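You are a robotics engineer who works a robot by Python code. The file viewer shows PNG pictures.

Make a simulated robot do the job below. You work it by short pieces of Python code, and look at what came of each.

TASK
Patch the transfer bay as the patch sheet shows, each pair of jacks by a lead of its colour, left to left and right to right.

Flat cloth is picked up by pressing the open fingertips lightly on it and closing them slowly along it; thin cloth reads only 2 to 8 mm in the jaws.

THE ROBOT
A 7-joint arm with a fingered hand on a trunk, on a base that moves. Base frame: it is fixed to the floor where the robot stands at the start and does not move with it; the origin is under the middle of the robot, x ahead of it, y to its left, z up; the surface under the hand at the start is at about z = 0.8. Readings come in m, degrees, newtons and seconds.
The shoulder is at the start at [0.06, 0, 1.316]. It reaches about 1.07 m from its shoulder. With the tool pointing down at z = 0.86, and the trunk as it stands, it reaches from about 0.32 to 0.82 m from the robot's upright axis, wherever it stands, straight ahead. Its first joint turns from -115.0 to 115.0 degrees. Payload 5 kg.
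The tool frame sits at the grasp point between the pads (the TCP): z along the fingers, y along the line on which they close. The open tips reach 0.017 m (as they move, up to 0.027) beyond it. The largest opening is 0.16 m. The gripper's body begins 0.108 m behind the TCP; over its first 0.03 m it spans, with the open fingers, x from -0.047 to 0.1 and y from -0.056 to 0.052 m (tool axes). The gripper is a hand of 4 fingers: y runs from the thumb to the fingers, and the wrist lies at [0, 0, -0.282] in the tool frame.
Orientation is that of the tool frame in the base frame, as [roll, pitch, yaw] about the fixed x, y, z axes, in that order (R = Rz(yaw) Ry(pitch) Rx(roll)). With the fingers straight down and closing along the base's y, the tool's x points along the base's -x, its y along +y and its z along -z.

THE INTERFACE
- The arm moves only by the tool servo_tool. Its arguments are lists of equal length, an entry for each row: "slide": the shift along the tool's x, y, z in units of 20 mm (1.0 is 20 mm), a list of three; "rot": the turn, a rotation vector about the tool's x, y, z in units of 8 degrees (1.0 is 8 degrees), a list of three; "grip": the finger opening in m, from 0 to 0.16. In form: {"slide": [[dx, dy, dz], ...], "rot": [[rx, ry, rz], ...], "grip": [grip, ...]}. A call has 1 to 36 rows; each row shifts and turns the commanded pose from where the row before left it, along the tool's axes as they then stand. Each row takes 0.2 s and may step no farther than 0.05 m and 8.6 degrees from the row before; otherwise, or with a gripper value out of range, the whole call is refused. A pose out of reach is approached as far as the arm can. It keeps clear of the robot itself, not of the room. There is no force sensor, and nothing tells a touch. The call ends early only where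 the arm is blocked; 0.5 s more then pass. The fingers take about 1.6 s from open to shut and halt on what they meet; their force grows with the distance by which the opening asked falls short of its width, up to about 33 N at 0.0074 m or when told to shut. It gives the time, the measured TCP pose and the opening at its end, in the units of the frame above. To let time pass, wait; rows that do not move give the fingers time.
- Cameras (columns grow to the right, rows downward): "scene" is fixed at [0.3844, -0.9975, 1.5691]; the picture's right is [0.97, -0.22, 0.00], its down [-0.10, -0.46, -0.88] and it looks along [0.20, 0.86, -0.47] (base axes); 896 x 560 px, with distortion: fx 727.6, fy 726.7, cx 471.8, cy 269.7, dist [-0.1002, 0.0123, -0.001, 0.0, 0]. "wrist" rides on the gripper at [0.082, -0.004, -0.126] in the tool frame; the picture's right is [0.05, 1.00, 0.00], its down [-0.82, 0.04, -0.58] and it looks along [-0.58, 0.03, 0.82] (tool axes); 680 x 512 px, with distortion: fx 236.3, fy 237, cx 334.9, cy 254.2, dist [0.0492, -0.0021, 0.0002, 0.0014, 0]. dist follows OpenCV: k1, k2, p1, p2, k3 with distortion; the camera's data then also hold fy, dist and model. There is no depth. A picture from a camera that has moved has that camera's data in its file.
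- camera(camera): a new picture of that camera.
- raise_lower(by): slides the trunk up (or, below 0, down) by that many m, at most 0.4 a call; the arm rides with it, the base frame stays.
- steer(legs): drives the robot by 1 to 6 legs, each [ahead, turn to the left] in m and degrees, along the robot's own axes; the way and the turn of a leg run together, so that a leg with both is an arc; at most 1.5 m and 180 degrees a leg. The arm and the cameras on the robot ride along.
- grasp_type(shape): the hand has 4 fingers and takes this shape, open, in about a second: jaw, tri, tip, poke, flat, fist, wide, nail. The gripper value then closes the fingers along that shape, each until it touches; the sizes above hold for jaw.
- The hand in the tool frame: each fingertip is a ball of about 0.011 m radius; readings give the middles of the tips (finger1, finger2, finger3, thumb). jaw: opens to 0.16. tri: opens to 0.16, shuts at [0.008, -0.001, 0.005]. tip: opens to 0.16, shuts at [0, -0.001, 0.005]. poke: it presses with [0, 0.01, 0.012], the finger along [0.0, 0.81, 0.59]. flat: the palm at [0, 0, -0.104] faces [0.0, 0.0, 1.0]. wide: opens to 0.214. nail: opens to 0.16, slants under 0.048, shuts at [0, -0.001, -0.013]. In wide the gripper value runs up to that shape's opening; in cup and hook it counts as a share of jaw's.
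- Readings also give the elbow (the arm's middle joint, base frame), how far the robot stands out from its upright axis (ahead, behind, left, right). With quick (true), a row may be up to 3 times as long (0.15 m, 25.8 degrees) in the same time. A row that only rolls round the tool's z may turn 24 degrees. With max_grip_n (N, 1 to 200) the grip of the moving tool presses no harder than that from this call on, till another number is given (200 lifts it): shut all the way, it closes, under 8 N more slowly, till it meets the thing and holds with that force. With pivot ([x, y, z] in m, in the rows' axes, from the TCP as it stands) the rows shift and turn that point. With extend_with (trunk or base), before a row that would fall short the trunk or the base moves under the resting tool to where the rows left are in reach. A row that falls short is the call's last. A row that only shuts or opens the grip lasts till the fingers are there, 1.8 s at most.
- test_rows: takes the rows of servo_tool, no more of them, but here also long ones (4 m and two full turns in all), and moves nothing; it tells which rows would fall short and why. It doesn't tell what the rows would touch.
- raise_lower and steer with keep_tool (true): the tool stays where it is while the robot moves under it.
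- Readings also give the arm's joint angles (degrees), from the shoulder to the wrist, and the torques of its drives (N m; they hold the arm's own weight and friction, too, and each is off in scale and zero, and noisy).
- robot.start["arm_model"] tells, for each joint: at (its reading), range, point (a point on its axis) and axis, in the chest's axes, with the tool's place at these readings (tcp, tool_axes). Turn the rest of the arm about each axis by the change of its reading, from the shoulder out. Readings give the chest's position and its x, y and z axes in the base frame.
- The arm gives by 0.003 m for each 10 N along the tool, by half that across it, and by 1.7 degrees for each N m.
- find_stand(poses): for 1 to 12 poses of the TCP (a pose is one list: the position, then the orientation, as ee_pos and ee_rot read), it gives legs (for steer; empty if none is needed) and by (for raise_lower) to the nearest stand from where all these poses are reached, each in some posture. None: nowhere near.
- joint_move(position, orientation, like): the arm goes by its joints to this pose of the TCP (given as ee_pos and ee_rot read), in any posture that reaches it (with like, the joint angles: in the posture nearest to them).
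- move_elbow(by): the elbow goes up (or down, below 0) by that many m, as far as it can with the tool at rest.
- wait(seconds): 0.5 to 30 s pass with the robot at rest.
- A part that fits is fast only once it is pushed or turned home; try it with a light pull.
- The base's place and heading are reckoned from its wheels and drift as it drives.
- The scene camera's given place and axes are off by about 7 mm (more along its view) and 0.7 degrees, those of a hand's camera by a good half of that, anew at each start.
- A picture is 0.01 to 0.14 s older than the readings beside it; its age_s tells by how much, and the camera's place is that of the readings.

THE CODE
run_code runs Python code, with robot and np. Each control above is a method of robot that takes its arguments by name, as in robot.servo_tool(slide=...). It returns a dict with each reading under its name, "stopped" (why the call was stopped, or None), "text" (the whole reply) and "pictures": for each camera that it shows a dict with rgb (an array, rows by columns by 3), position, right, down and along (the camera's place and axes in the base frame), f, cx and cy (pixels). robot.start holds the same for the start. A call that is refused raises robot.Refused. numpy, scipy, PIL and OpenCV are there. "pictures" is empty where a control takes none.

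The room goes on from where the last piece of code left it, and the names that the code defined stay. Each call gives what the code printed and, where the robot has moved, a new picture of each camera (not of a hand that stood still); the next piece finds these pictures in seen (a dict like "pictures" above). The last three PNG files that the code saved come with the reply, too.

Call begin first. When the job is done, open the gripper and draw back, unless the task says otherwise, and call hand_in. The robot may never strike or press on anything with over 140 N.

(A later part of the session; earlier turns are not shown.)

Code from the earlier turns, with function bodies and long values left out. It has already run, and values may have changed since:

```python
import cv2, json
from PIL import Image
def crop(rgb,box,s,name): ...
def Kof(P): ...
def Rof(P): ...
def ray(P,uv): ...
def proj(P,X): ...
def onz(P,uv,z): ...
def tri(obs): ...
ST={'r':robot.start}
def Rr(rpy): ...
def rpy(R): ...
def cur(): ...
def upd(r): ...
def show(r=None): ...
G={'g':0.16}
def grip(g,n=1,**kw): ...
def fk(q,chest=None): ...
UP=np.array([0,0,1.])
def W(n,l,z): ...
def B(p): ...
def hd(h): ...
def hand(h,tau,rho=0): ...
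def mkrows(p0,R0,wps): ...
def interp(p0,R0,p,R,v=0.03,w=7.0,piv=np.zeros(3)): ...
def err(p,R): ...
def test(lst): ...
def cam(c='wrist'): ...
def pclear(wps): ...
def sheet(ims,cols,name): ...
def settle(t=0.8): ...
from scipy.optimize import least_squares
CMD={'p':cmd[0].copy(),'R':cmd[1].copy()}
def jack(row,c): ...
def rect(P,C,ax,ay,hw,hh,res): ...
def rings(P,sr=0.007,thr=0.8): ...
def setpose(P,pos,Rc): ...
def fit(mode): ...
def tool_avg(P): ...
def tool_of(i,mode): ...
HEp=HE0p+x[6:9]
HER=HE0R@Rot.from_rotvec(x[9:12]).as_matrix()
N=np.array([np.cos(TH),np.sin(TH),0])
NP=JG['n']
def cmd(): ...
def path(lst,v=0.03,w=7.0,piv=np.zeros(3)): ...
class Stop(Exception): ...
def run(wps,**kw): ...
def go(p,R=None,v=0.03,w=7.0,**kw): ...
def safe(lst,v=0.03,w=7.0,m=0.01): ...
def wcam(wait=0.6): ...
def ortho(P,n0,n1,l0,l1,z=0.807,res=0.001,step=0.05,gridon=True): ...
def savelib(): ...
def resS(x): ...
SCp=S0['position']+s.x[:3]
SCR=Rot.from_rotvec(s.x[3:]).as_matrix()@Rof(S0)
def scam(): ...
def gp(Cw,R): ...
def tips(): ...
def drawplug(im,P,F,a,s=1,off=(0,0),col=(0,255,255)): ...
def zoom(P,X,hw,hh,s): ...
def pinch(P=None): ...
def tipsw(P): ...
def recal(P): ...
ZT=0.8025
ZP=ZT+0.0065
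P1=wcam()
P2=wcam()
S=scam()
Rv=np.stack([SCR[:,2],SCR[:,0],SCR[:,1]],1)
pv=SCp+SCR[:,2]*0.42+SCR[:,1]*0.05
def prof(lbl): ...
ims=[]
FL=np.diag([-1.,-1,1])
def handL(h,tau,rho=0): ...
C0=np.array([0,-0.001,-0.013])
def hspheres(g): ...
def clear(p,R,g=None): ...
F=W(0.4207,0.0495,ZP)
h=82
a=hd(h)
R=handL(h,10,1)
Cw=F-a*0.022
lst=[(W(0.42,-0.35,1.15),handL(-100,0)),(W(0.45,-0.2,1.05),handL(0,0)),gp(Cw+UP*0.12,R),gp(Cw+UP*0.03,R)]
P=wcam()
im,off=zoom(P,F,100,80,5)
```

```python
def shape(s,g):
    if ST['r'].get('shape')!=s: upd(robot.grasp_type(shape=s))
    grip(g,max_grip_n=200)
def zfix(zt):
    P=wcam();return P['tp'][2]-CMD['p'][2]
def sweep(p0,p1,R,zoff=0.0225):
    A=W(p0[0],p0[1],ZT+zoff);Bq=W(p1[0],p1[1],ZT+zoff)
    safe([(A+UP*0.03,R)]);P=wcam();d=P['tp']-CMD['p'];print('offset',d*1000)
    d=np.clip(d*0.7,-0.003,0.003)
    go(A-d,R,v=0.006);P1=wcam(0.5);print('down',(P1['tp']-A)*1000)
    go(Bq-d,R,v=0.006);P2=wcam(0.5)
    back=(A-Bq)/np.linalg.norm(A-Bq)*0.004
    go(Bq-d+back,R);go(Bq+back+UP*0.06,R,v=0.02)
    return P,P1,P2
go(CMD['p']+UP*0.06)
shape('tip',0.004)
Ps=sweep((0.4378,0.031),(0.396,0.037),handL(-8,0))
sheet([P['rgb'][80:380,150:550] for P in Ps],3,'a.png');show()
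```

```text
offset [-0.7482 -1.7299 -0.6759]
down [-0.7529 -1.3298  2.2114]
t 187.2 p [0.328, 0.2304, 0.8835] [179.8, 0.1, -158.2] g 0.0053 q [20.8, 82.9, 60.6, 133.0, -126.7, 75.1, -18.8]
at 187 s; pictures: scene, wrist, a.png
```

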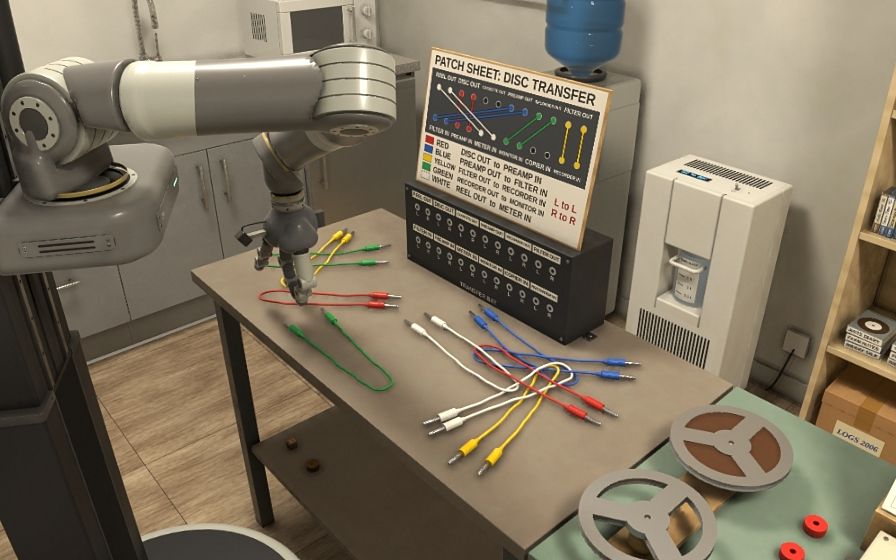

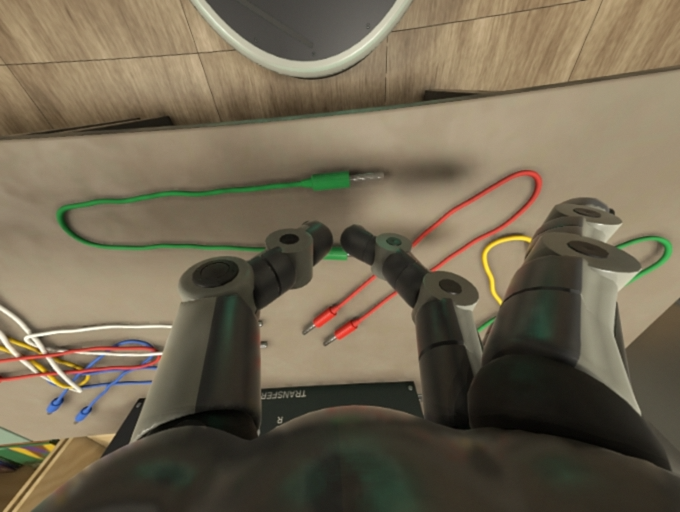

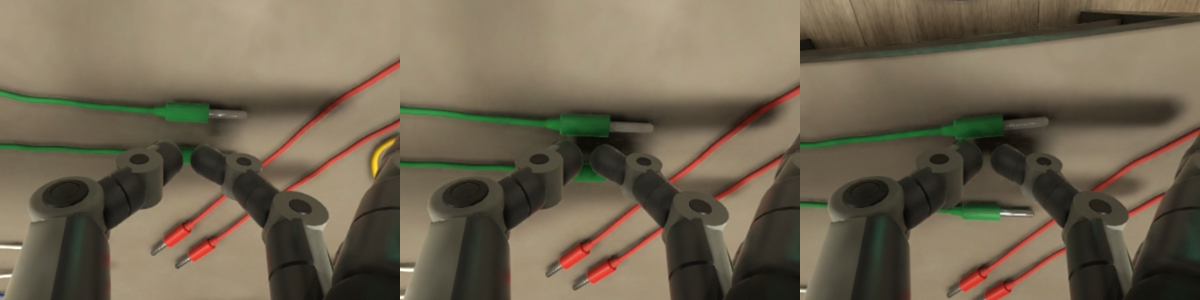

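```python
from scipy.optimize import minimize
def fproj(P,X):
    c=(np.atleast_2d(X)-P['position'])@P.setdefault('_R',Rof(P));x=c[:,0]/c[:,2];y=c[:,1]/c[:,2];k=P['dist'];r2=x*x+y*y
    f=1+k[0]*r2+k[1]*r2*r2
    return np.c_[P['f']*(x*f+2*k[2]*x*y+k[3]*(r2+2*x*x))+P['cx'],P['fy']*(y*f+k[2]*(r2+2*y*y)+2*k[3]*x*y)+P['cy']]
_sp=setpose
def setpose(P,pos,Rc):
    Q=dict(P);Q['position']=np.array(pos);Q['right'],Q['down'],Q['along']=Rc.T;Q['_R']=Rc;return Q
def cscore(rgb,col):
    r,g,b=[rgb[...,i].astype(np.float32) for i in range(3)];s=r+g+b+30
    if col=='red': v=(r-np.maximum(g,b))/s;lo,hi=0.07,0.33
    if col=='green': v=(g-np.maximum(r,b))/s;lo,hi=-0.01,0.17
    if col=='blue': v=(b-r)/s;lo,hi=0.0,0.26
    if col=='yellow': v=(np.minimum(r,g)-b)/s;lo,hi=0.08,0.26
    if col=='white': v=np.minimum(np.minimum(r,g),b);lo,hi=130,200
    return np.clip((v-lo)/(hi-lo),0,1)
SL=0.032;SR=0.0065;PL=0.030;PR=0.00317
def basis(a):
    e1=np.cross(a,UP if abs(a[2])<0.9 else N);e1/=np.linalg.norm(e1);return e1,np.cross(a,e1)
ANG=np.linspace(0,2*np.pi,24,endpoint=False)
def circ(C,a,r):
    e1,e2=basis(a);return C+r*(np.cos(ANG)[:,None]*e1+np.sin(ANG)[:,None]*e2)
def hull(P,pts):
    uv=fproj(P,pts).astype(np.float32);return cv2.convexHull(uv).reshape(-1,2)
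def polys(P,F,a):
    sl=hull(P,np.r_[circ(F,a,SR),circ(F-a*SL,a,SR)]);re=hull(P,np.r_[circ(F-a*SL,a,0.0042),circ(F-a*(SL+0.011),a,0.0027)])
    pin=hull(P,np.r_[circ(F,a,PR),circ(F+a*(PL-PR),a,PR),circ(F+a*(PL-0.3*PR),a,PR*0.71),circ(F+a*(PL-0.07*PR),a,PR*0.37),[F+a*PL]])
    return sl,re,pin
def drawplug(im,P,F,a,s=1,off=(0,0),col=(0,255,255)):
    for uv in polys(P,F,a):
        cv2.polylines(im,[np.round(((uv-off+0.5)*s-0.5)*16).astype(np.int32)],True,col,1,cv2.LINE_AA,4)
def raster(pl,off,shape,ss=4):
    m=np.zeros((shape[0]*ss,shape[1]*ss),np.uint8)
    for uv in pl: cv2.fillConvexPoly(m,np.round(((uv-off+0.5)*ss-0.5)*16).astype(np.int32),255,cv2.LINE_AA,4)
    return cv2.resize(m,(shape[1],shape[0]),interpolation=cv2.INTER_AREA).astype(np.float32)/255
def window(P,F,a,pad):
    uv=np.vstack(polys(P,F,a));h,w=P['rgb'].shape[:2]
    lo=np.maximum(np.floor(uv.min(0)-pad),0).astype(int);hi=np.minimum(np.ceil(uv.max(0)+pad),[w,h]).astype(int)
    return lo,P['rgb'][lo[1]:hi[1],lo[0]:hi[0]]
def fit_table(Ps,col,F0,h0,z=None,rng=0.012,hr=16,free=False):
    z=ZP if z is None else z;F0=np.array(F0,float);F0[2]=z;D=[]
    for P in Ps:
        px=P['f']/np.linalg.norm(F0-P['position']);off,win=window(P,F0,hd(h0),px*(rng*1.6+0.012)+3);D.append((P,off,cscore(win,col),px))
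    def pose(x):
        pt=np.radians(x[4]) if len(x)>3 else 0;a=hd(h0+x[2])*np.cos(pt)+UP*np.sin(pt)
        return F0-hd(h0)*0.016+W(x[0],x[1],x[3] if len(x)>3 else 0)*0.001+a*0.016,a
    def cost(x,ss=4):
        F,a=pose(x);c=0
        for P,off,sc,px in D:
            m=raster(polys(P,F,a)[:2],off,sc.shape,ss);c+=(m*(m-2*sc)).sum()/(px*px*SL*2*SR)
        return c/len(D)
    g=np.arange(-rng*1000,rng*1000+0.1,3)
    cand=sorted((cost([u,v,w],1),u,v,w) for u in g for v in g for w in np.arange(-hr,hr+0.1,8))
    x=np.array(cand[0][1:],float)
    if free: x=np.r_[x,0,0]
    for it in range(2):
        s=minimize(cost,x,method='Nelder-Mead',options=dict(initial_simplex=np.vstack([x,x+np.diag([1.2,1.2,3,1.2,3][:len(x)])]),xatol=0.03,fatol=1e-4));x=s.x
    F,a=pose(x);return F,h0+x[2],s.fun,a
def viewfit(Ps,F,a,size=560,span=0.055):
    ims=[]
    for P in Ps:
        hw=int(np.clip(P['f']/np.linalg.norm(F-P['position'])*span,15,140));s=size/(2*hw)
        im,off=zoom(P,F-a*0.005,hw,hw,s);im=cv2.resize(im,(size,size));drawplug(im,P,F,a,s,off);ims.append(im)
    return ims
def resync():
    pass
q0=ST['r']['joint angles'];r=upd(robot.move_elbow(by=0.3));show();print(r['elbow'],*err(*cmd()))
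Pw=wcam();S=scam()
F,h,c,a=fit_table([Pw],'green',W(0.382,0.05,ZP),92);print(B(F),h,c)
F2,h2,c2,a2=fit_table([S],'green',W(0.382,0.05,ZP),92);print(B(F2),h2,c2)
F3,h3,c3,a3=fit_table([Pw,S],'green',F,h,free=True,rng=0.003,hr=0);print(B(F3),h3,c3,B(a3))
sheet(viewfit([Pw,S],F,a),2,'a.png')
```

```text
t 190.1 p [0.3294, 0.2291, 0.8841] [179.8, 0.0, -158.3] g 0.0054 q [-30.8, 47.0, 9.6, 132.8, -88.1, 8.0, 9.7]
[0.324, 0.1654, 1.5566] [-0.1486 -0.4485 -0.9   ] [0.1859 0.0739 0.0453]
[0.3817 0.0496 0.809 ] 90.3300969397062 -1.418272800236603
[0.3806 0.0475 0.809 ] 89.86282825045731 -0.9441321351687313
[0.3819 0.0496 0.808 ] 91.58643072732927 -1.1709512131055508 [-0.0276  0.9981  0.0558]
at 191 s; pictures: scene, wrist, a.png
```

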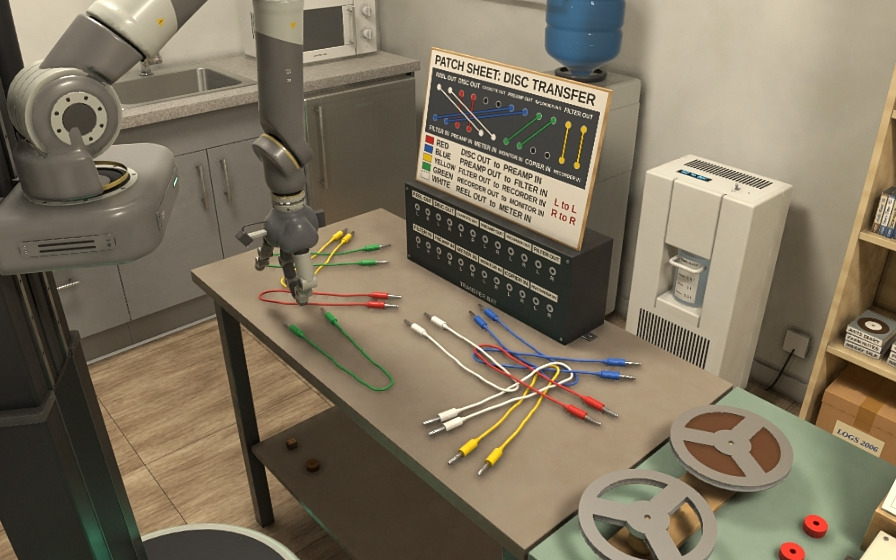

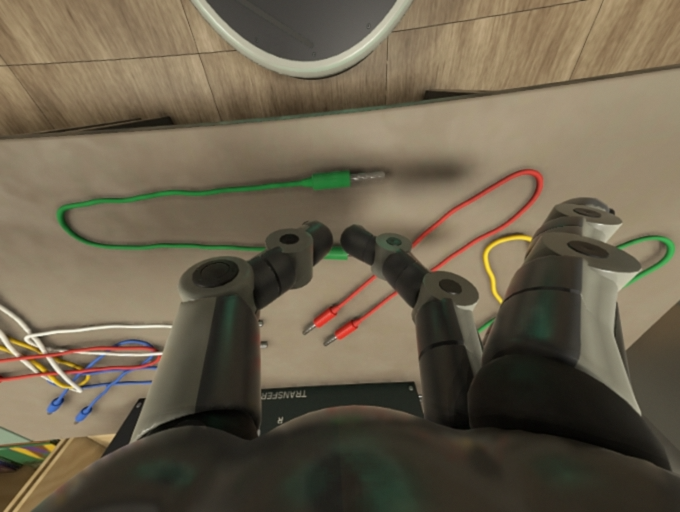

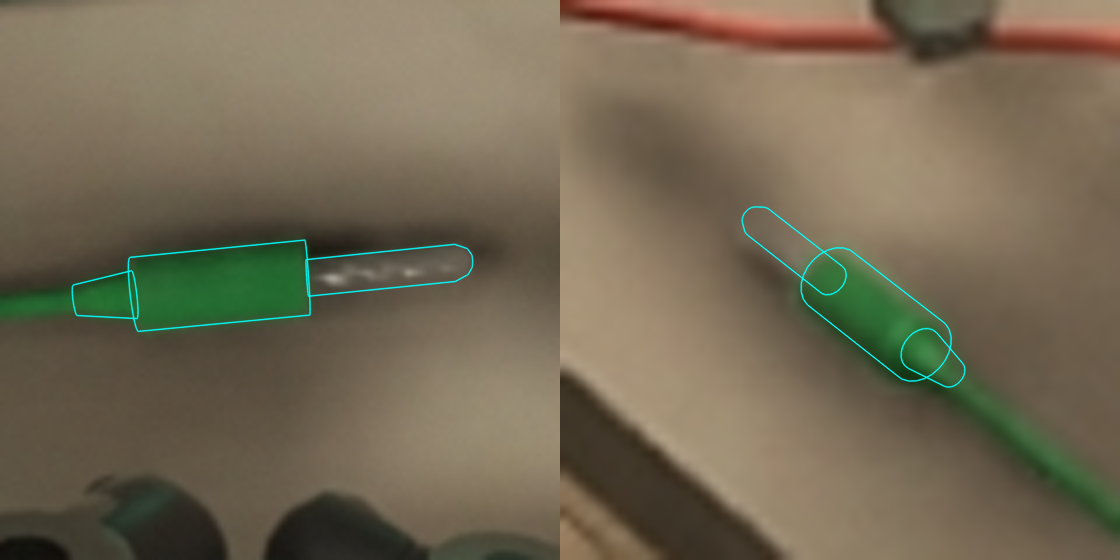

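```python
PK={}
def hover(col,F,h,tau=10,rho=1,back=0.023,via=(),dz=0.025,g=0.023):
    if ST['r']['shape']!='nail' or abs(G['g']-g)>0.001: shape('nail',g)
    R=handL(h,tau,rho);Cw=F-hd(h)*back;Cw[2]=ZT+0.014
    safe(list(via)+[gp(Cw+UP*(dz+0.04),R),gp(Cw+UP*dz,R)],m=0.005)
    P=wcam();F2,h2,c,a=fit_table([P],col,F,h,rng=0.006,hr=8)
    d=P['tp']-CMD['p'];print('fit',B(F2),round(h2,1),round(c,2),'shift',B(F2-F)*1000,'off',B(d)*1000,ST['r']['joint angles'])
    PK.update(col=col,F=F2,h=h2,tau=tau,rho=rho,back=back,d=d,P=P);return viewfit([P],F2,a)
def descend(press=0.0015):
    F,h=PK['F'],PK['h'];R=handL(h,PK['tau'],PK['rho']);Cw=F-hd(h)*PK['back'];Cw[2]=ZT+0.014
    d=PK['d'].copy()
    go(*gp(Cw+UP*0.006-d,R),v=0.008);P=wcam(0.5);t0=np.array(ST['r']['joint torques']);d=0.5*d+0.5*(P['tp']-CMD['p'])
    F2,h2,c,a=fit_table([P],PK['col'],F,h,rng=0.0,hr=0);print('near fit shift',B(F2-F)*1000,round(h2-h,1),round(c,2))
    go(*gp(Cw-UP*press-d,R),v=0.003);P=wcam(0.5)
    print('pinch',B(pinch(P)),'aim',B(Cw),'dtorque',np.array(ST['r']['joint torques'])-t0,tips()[[1,3]].ravel())
    return viewfit([P],F,hd(h))
ims=hover('green',F,h);ims+=descend();sheet(ims,2,'a.png')
```

```text
fit [0.3816 0.0485 0.809 ] 90.6 -1.29 shift [-0.1278 -1.1204  0.    ] off [-1.0837 -0.8419  1.3145] [-12.1, 58.9, 17.7, 131.3, -144.0, 9.8, -48.6]
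near fit shift [0.5981 0.8861 0.    ] -0.0 -1.2
pinch [0.3827 0.025  0.8144] aim [0.3819 0.0255 0.8165] dtorque [ 0.19  0.53  0.74  0.36  0.11 -0.03  0.04] [-0.0005  0.0217 -0.013  -0.0004 -0.0237 -0.0134]
at 202 s; pictures: scene, wrist, a.png
```

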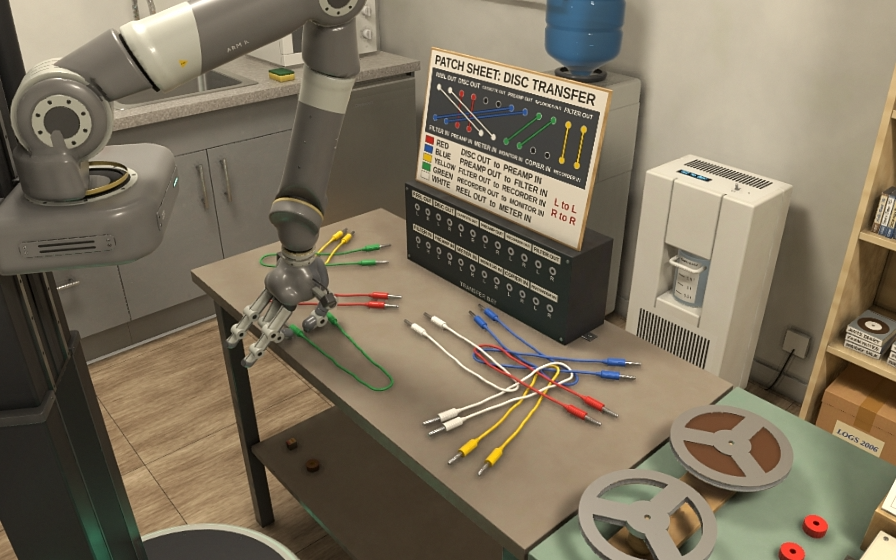

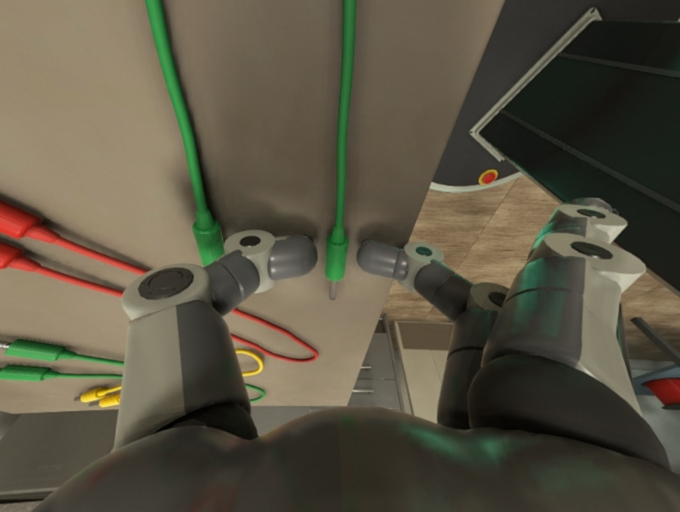

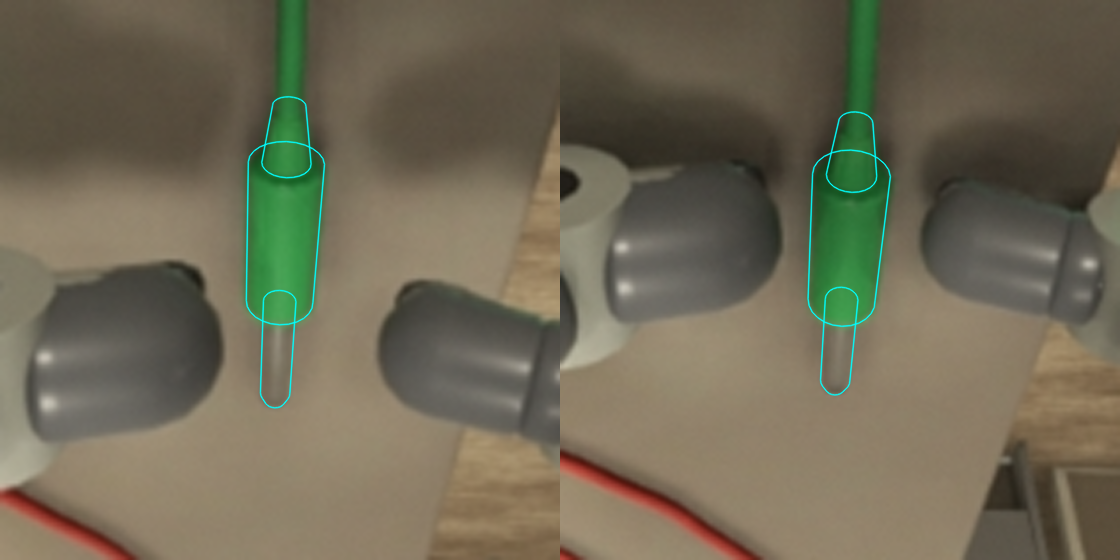

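```python
SIG=np.array([0.6,0.6,0.45,0.35,0.1,0.1,0.08])
def torq(n=3):
    return np.mean([upd(robot.wait(seconds=0.5))['joint torques'] for i in range(n)],0)
def force(dt,pt=None):
    p,R,pts,axs=fk(ST['r']['joint angles']);pt=pinch() if pt is None else pt
    J=np.cross(axs,pt-pts);f=np.linalg.lstsq(J/SIG[:,None],-dt/SIG,rcond=None)[0];return B(f)
t0=torq()
for i in range(4):
    go(CMD['p']-UP*0.001);t1=torq();P=wcam(0);f=force(t1-t0);print(B(CMD['p']+CMD['R']@C0)[2],B(pinch(P)),f,tips()[[1,3]].ravel())
    if f[2]>4: break
```

```text
0.8130639464448783 [0.3823 0.0254 0.8124] [-0.4872 -0.5775  1.3775] [-0.0005  0.0217 -0.013  -0.0004 -0.0237 -0.0134]
0.8120639464448783 [0.3821 0.0246 0.8127] [-0.8258 -1.0978  2.7031] [-0.0005  0.0217 -0.013  -0.0004 -0.0237 -0.0134]
0.8110639464448783 [0.3819 0.0246 0.8128] [-1.3648 -0.7695  5.7657] [-0.0005  0.0217 -0.013  -0.0004 -0.0237 -0.0134]
at 209 s; pictures: scene, wrist
```

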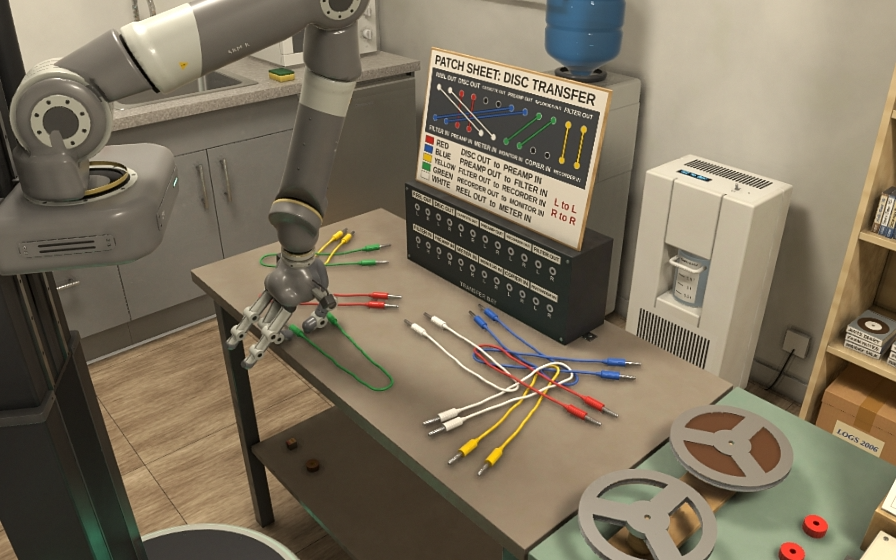

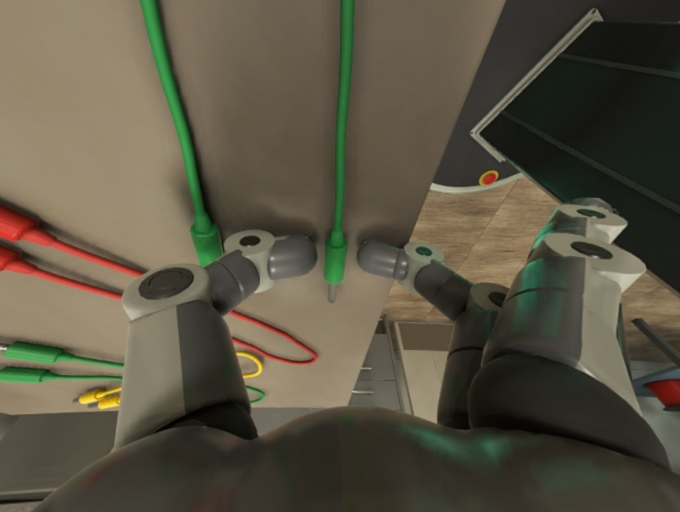

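```python
grip(0.0,max_grip_n=5);P1=wcam();print(ST['r']['grip_width'],tips(),B(pinch(P1)))
go(CMD['p']+UP*0.04,v=0.008);P2=wcam();print(ST['r']['grip_width'],tips(),B(pinch(P2)))
S=scam()
sheet([zoom(Q,pinch(Q)+a*0.01,50,50,6)[0] for Q in (P1,P2)]+[zoom(S,pinch(P2),30,30,10)[0]],3,'a.png')
```

```text
0.0088 [[ 0.0296  0.109  -0.0019]
 [ 0.0003  0.0141 -0.0119]
 [-0.03    0.1037  0.0005]
 [ 0.0001 -0.0181 -0.0148]] [0.3833 0.0254 0.8117]
0.0078 [[ 0.0298  0.101   0.0029]
 [ 0.0003  0.0141 -0.0119]
 [-0.0293  0.0991  0.0021]
 [ 0.0001 -0.0181 -0.0148]] [0.3843 0.0258 0.8518]
at 213 s; pictures: scene, wrist, a.png
```

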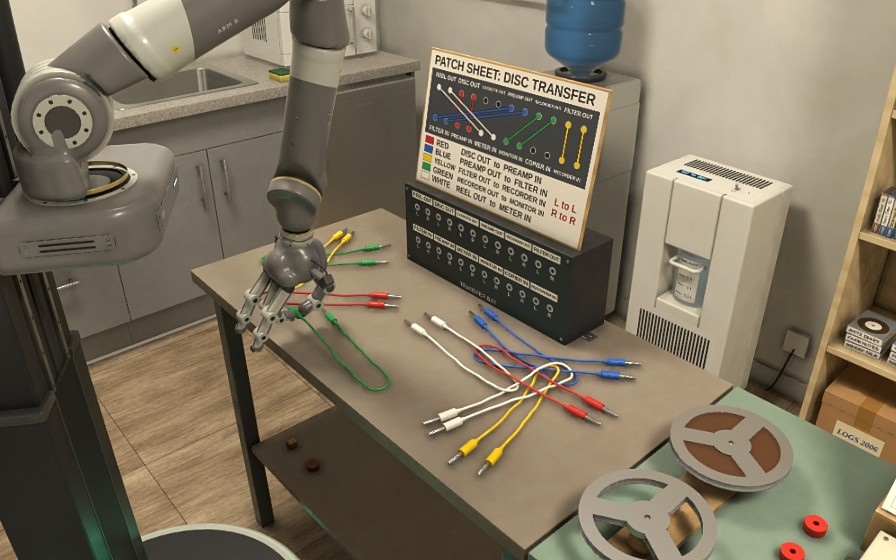

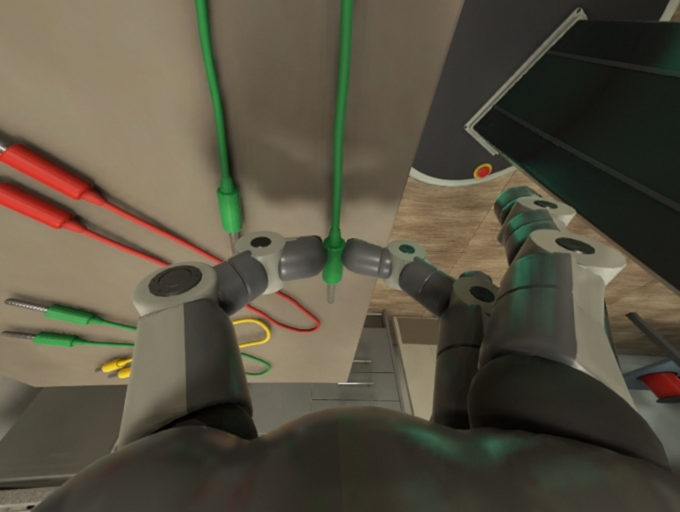

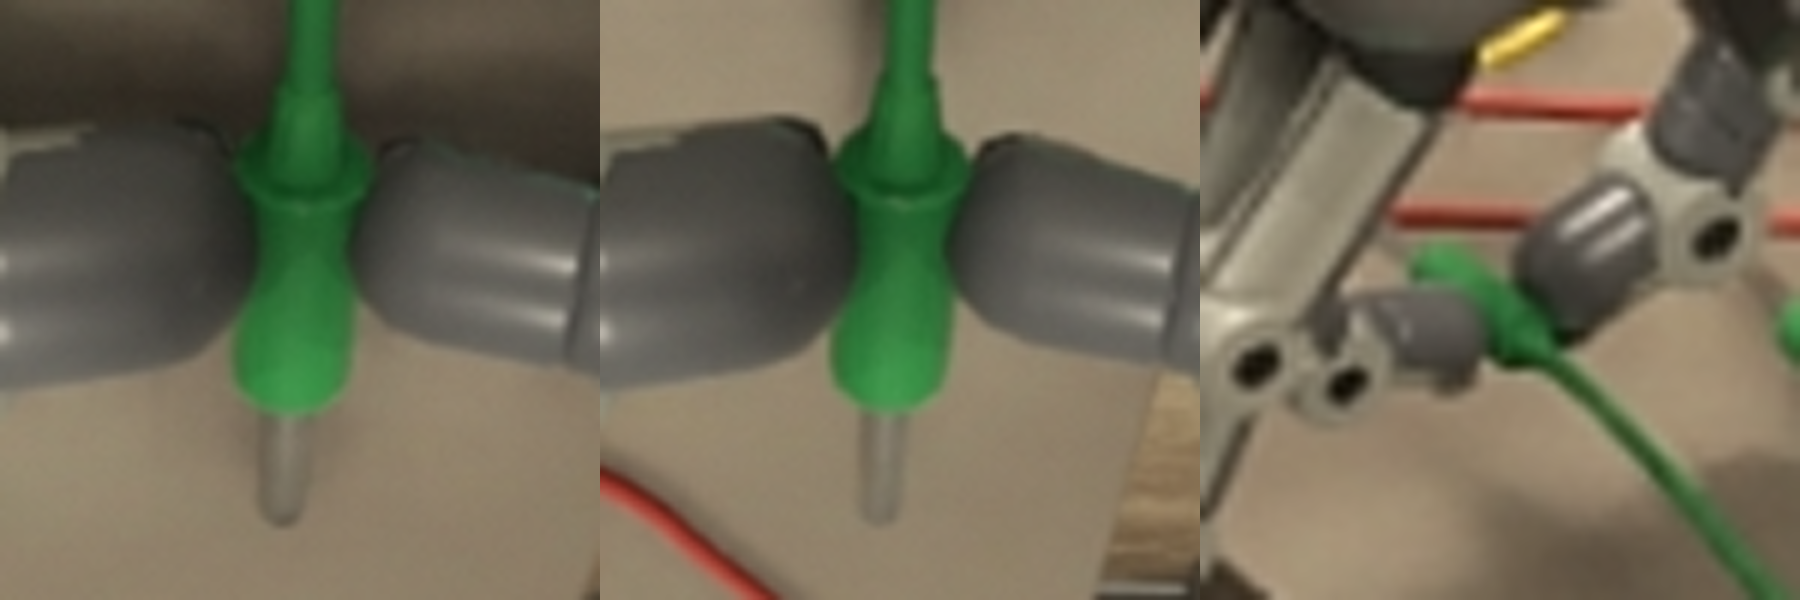

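```python
ZT=0.8005;ZP=0.8072
safe([gp(W(0.42,0.0,0.87),handL(45,10,1)),gp(W(0.5,-0.05,0.87),handL(0,10,1))],v=0.015,w=5)
ims=[]
def look2(): 
    P=wcam();S=scam();c=pinch(P)-P['tR'][:,0]*0.01
    return P,S,[zoom(P,c,45,45,5)[0],zoom(S,c,25,25,9)[0]]
P,S,i=look2();ims+=i;print(ST['r']['grip_width'],tips().ravel())
for f in (10,18):
    grip(0.0,max_grip_n=f);settle(1.5);P,S,i=look2();ims+=i;print(f,ST['r']['grip_width'],tips().ravel())
sheet(ims[0::2]+ims[1::2],3,'a.png');show()
```

```text
0.0071 [ 0.0298  0.101   0.0029  0.0003  0.0141 -0.0119 -0.0293  0.0991  0.0021 -0.0002 -0.0179 -0.0141]
10 0.0064 [ 0.0297  0.0949  0.0041 -0.0008  0.012  -0.0128 -0.0303  0.0957  0.0038 -0.0002 -0.0179 -0.0141]
18 0.0042 [ 0.0297  0.0949  0.0041 -0.0008  0.012  -0.0128 -0.0303  0.0957  0.0038  0.     -0.0173 -0.0141]
t 223.7 p [0.461, 0.2052, 0.8567] [179.0, 10.1, -150.2] g 0.0042 q [10.0, 63.2, 37.1, 123.0, -118.7, 34.2, -12.3]
at 224 s; pictures: scene, wrist, a.png
```

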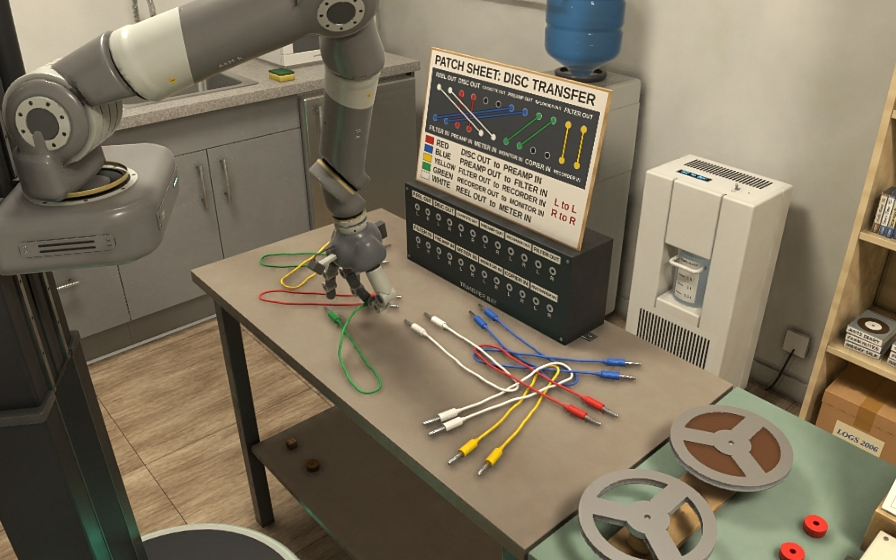

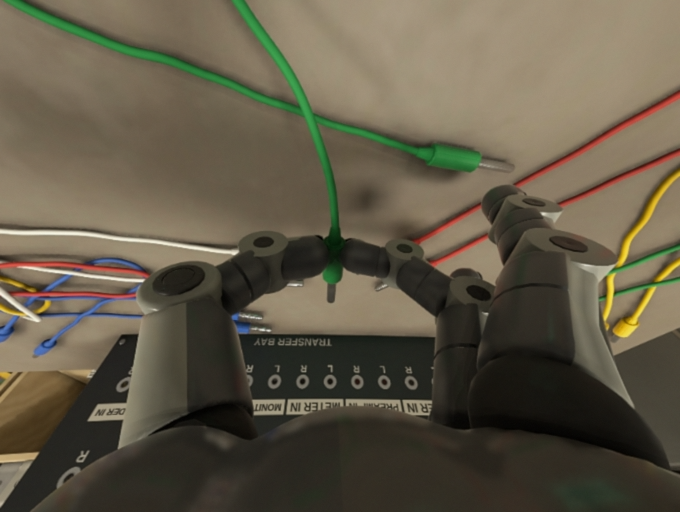

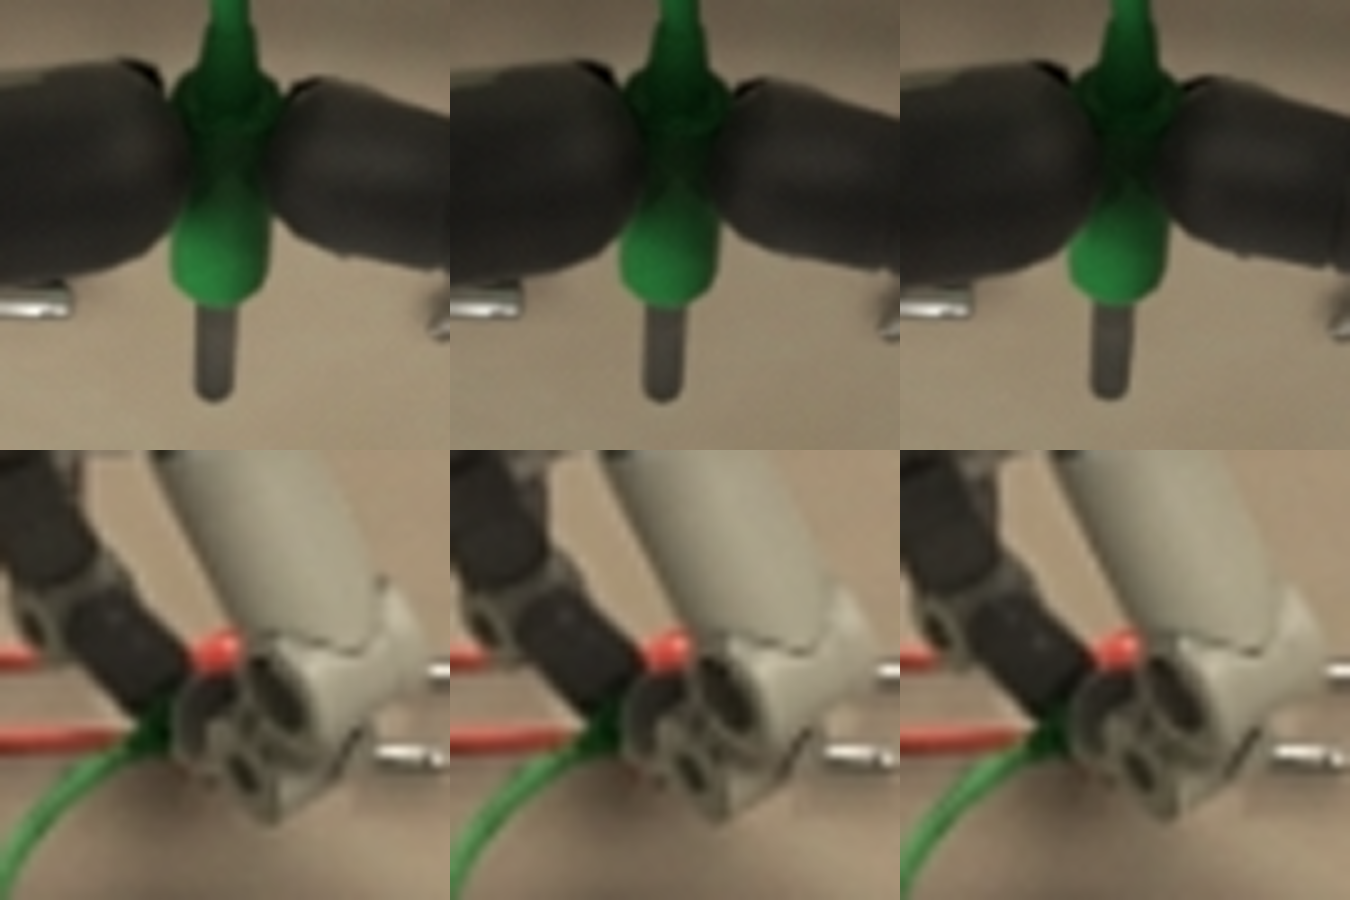

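```python
grip(0.0,max_grip_n=12)
def hspheres(g):
    sp=(.095,.004) if G['g']<0.002 else (.124,-.014)
    return [('th',(0,-0.012-g/2,-0.014),.012),('fi',(0,0.011+g/2,-0.012),.011),('thk',(0,-0.040-g/2,-0.018),.014),('fik',(0,0.039+g/2,-0.017),.012),
     ('thk2',(0,-0.063-g/2.5,-0.055),.017),('fik2',(0,0.06+g/2.5,-0.055),.014),('s1',(.03,)+sp,.011),('s3',(-.03,)+sp,.011),
     ('s1k',(.03,.075,-.06),.013),('s3k',(-.03,.075,-.06),.013),('body',(0,0.01,-.135),.047),('body2',(0,-0.02,-.135),.04),('cam',(.085,0,-.125),.02),('wr',(0,0,-.282),.06)]
J=B(jack('B',7))
safe([gp(W(0.66,J[1],J[2]+0.006),handL(0,10,35))],v=0.015,w=5)
P,S,i=look2();sheet(i,2,'a.png');show();print(tips(),len(rings(P)),len(rings(S)))
```

```text
t 227.9 p [0.629, 0.2305, 0.8627] [144.7, 8.5, -155.8] g 0.0042 q [30.3, 92.9, 60.7, 79.4, -59.6, 52.8, -107.6]
[[ 0.0297  0.0949  0.0041]
 [-0.0004  0.0114 -0.0111]
 [-0.0293  0.0944  0.0042]
 [ 0.     -0.0173 -0.0141]] 6 10
at 228 s; pictures: scene, wrist, a.png
```

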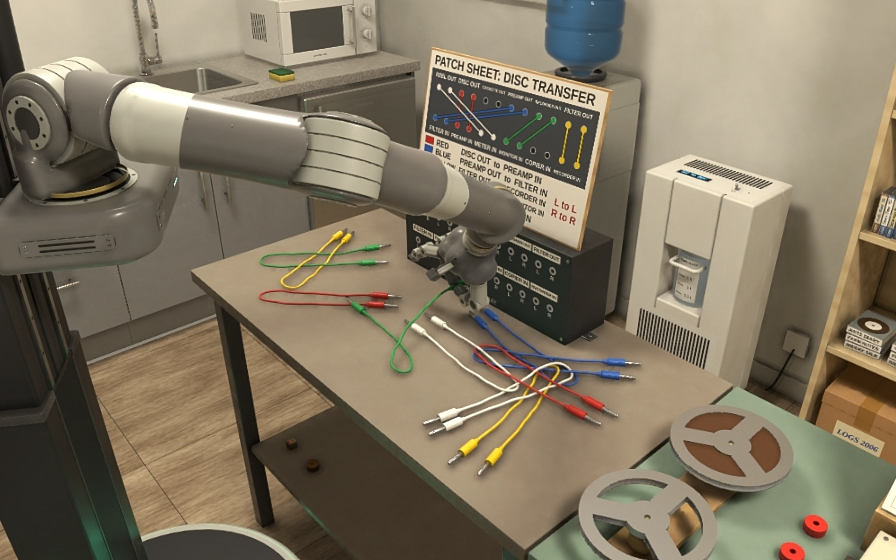

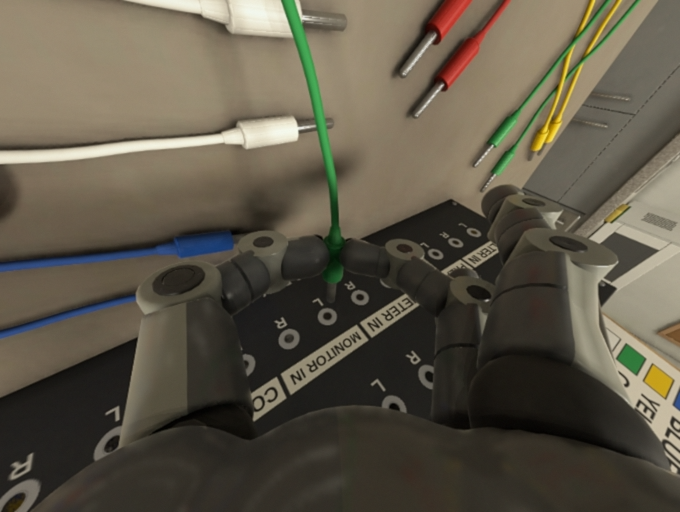

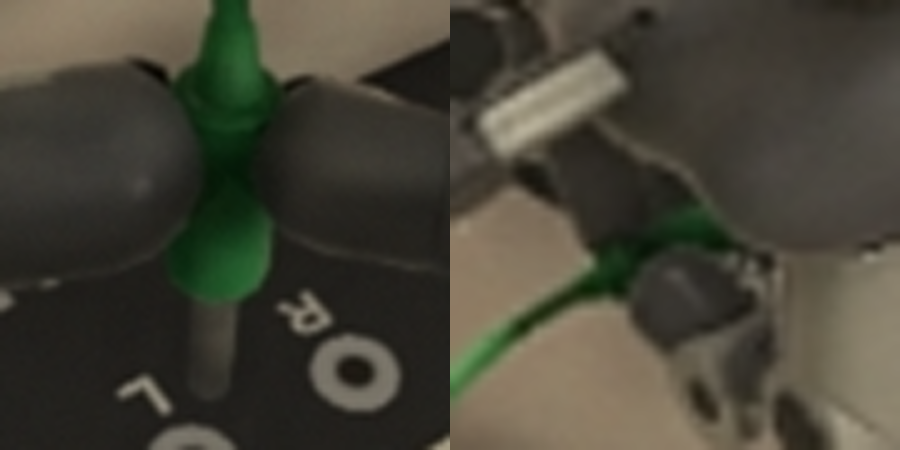

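```python
def toolcam(P): return setpose(P,HEp,HER)
def plugpose(x):
    # x: s (front ahead of pinch), y, d (below ball centres), pitch(up, deg rel. tau=0), yaw
    ph,ps=np.radians(x[3]),np.radians(x[4])
    a=np.array([-np.cos(ph)*np.cos(ps),np.sin(ps),np.sin(ph)*np.cos(ps)]);u=np.array([-np.sin(ph),0,-np.cos(ph)])
    return C0+np.array([0,x[1],0])*0.001-u*x[2]*0.001+a*x[0]*0.001,a
def edgepts(P,F,a):
    c=P['position'];v=c-F;v=v-(v@a)*a;dist=np.linalg.norm(v);v/=dist;e=np.cross(a,v);out=[];tag=[]
    def side(s0,s1,r0,r1,n,t):
        for sg in(1,-1):
            for k in np.linspace(0,1,n):
                r=r0+(r1-r0)*k;w=sg*e*np.sqrt(1-(r/dist)**2)+v*r/dist;X=F+a*(s0+(s1-s0)*k)+w*r
                out.append((X,X+a*0.0005+w*(r1-r0)/(s1-s0)*0.0005,X+w*0.0005));tag.append(t)
    side(-SL+0.001,-0.001,SR,SR,14,0);side(-SL-0.010,-SL-0.002,0.0028,0.004,4,1);side(0.002,PL-PR,PR,PR,14,2)
    sgn=np.sign((c-F)@a)
    for t in np.linspace(-1.25,1.25,11):
        w=np.sin(t)*e+np.cos(t)*v*(1 if sgn<0 else -1);tw=np.cos(t)*e-np.sin(t)*v*(1 if sgn<0 else -1);X=F+w*SR;out.append((X,X+tw*0.0005,X+w*0.0005+a*0.0005));tag.append(3)
        sg2=np.sign((c-F+a*SL)@a);w=np.sin(t)*e+np.cos(t)*v*(-1 if sg2<0 else 1);tw=np.cos(t)*e-np.sin(t)*v*(-1 if sg2<0 else 1);X=F-a*SL+w*SR;out.append((X,X+tw*0.0005,X+w*0.0005-a*0.0005));tag.append(4)
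    Cb=F+a*(PL-PR);dv=Cb-c;dv/=np.linalg.norm(dv);f=np.cross(dv,e);f*=np.sign(f@a)
    for t in np.linspace(-1.2,1.2,9):
        w=np.sin(t)*e+np.cos(t)*f;X=Cb+w*PR;out.append((X,X+(np.cos(t)*e-np.sin(t)*f)*0.0005,X+w*0.0005));tag.append(5)
    return np.array(out),np.array(tag)
def inpoly(poly,uv,m): return np.array([cv2.pointPolygonTest(poly.reshape(-1,1,2),(float(u),float(v)),True)>-m for u,v in uv])
def fingerpolys(Q,tp):
    out=[]
    for t,r,sg in((tp[1],0.0112,1),(tp[3],0.0128,-1)):
        pts=[]
        for c in (t,t+np.array([0,sg*0.027,-0.005])):
            dv=c-Q['position'];dv/=np.linalg.norm(dv);pts.append(circ(c,dv,r))
        pts.append(t+np.array([[0.006,-sg*0.008,0.0135],[0.006,sg*0.006,0.0135]]))
        out.append(hull(Q,np.vstack(pts)))
    return out
def edgemeas(Q,F,a,occ,rng):
    E,tag=edgepts(Q,F,a);u0=fproj(Q,E[:,0]);t=fproj(Q,E[:,1])-u0;t/=np.linalg.norm(t,axis=1,keepdims=True);n=np.c_[t[:,1],-t[:,0]]
    n*=np.sign(((fproj(Q,E[:,2])-u0)*n).sum(1))[:,None]
    sl,re,pin=polys(Q,F,a);ok=np.ones(len(u0),bool)
    for o in occ: ok&=~inpoly(o,u0,1.5)
    ok&=~(np.isin(tag,(1,2,5))&inpoly(sl,u0,1.5));ok&=~((tag==4)&inpoly(re,u0,1.0))
    if (Q['position']-F)@a>0: ok&=~((tag==3)&inpoly(pin,u0,1.0))
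    s=np.arange(-rng-1,rng+1.01,0.25);img=Q.setdefault('_img',np.sqrt(Q['rgb'].astype(np.float32)+10)*16)
    pr=0
    for k in(-0.7,0,0.7):
        uv=(u0[:,None]+n[:,None]*s[None,:,None]+t[:,None]*k).astype(np.float32);pr=pr+cv2.remap(img,uv[...,0],uv[...,1],cv2.INTER_CUBIC)/3
    g=pr[:,4:]-pr[:,:-4];gm=g.mean(2,keepdims=True);g=np.sqrt((gm[...,0]**2)+3*((g-gm)**2).sum(2));sg=s[2:-2]
    gw=g*np.exp(-0.5*(sg/(rng*0.9))**2);j=np.clip(gw.argmax(1),1,len(sg)-2);i=np.arange(len(j))
    for it in range(3): j=np.clip(j+(g[i,j+1]>g[i,j])*1-(g[i,j-1]>g[i,j])*1,1,len(sg)-2)
    den=g[i,j-1]-2*g[i,j]+g[i,j+1];dd=sg[j]+0.25*np.clip(0.5*(g[i,j-1]-g[i,j+1])/np.minimum(den,-1e-6),-1,1)
    w=np.clip(g[i,j]/12,0,1)*ok*(abs(dd)<rng+0.3)
    return u0+n*dd[:,None],n,w,tag
def fit_hand(P,x0,prior=None,sig=(3,1.5,0.4,5,5),tp=None,extra=()):
    Q=toolcam(P);tp=P.get('tips',tips()) if tp is None else tp;occ=fingerpolys(Q,tp);x=np.array(x0,float);prior=np.array(x0 if prior is None else prior,float)
    for rng in(4,3,2,1.5,1.5):
        F,a=plugpose(x);m,n,w,tag=edgemeas(Q,F,a,occ,rng)
        def res(x):
            F,a=plugpose(x);u=fproj(Q,edgepts(Q,F,a)[0][:,0]);return ((u-m)*n).sum(1)
        r=res(x);ww=w/np.sqrt(1+(r/(rng*0.5))**2)
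        s=least_squares(lambda x:np.r_[res(x)*ww/0.6,(x-prior)/sig],x,loss='soft_l1',diff_step=None,x_scale=1.0);x=s.x
    r=res(x);info={int(t):(round(float(w[tag==t].sum()),1),round(float(np.average(r[tag==t],weights=w[tag==t]+1e-9)),2)) for t in range(6)}
    return x,info,(Q,m,w)
def viewhand(P,x,mw=None,size=600):
    Q=toolcam(P);F,a=plugpose(x);im,off=zoom(Q,F-a*0.008,50,50,size/100);drawplug(im,Q,F,a,size/100,off)
    if mw:
        for u,w in zip(mw[1],mw[2]):
            if w>0.3: cv2.circle(im,tuple(np.round((u-off+0.5)*size/100-0.5).astype(int)),2,(255,0,255),-1)
    return im
_wc=wcam
def wcam(wait=0.6):
    P=_wc(wait);P['tips']=tips();return P
P['tips']=tips()
x,info,mw=fit_hand(P,[23,0,6,10,0]);print(x,info);ims=[viewhand(P,x,mw)];Pj=P
safe([gp(W(0.6,-0.15,0.89),handL(-10,10,10)),gp(W(0.52,-0.22,0.89),handL(-55,10,0))],v=0.015,w=5)
P=wcam();S=scam();x,info,mw=fit_hand(P,[23,0,6,10,0]);print(x,info);ims.append(viewhand(P,x,mw))
F,a=plugpose(x);ims+=viewfit([S],P['tp']+P['tR']@F,P['tR']@a,600,0.05);sheet(ims,3,'a.png')
```

```text
[26.1778 -0.5649  5.9067  8.9362  0.0887] {0: (5.0, -0.76), 1: (4.0, 0.22), 2: (17.4, -0.16), 3: (11.0, 0.08), 4: (1.0, 0.13), 5: (8.4, -0.03)}
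[25.402  -0.4306  5.9735  8.7499  2.6405] {0: (4.0, 0.04), 1: (4.0, 0.57), 2: (16.5, -0.18), 3: (10.0, 0.0), 4: (1.0, 0.85), 5: (8.8, -0.48)}
at 232 s; pictures: scene, wrist, a.png
```

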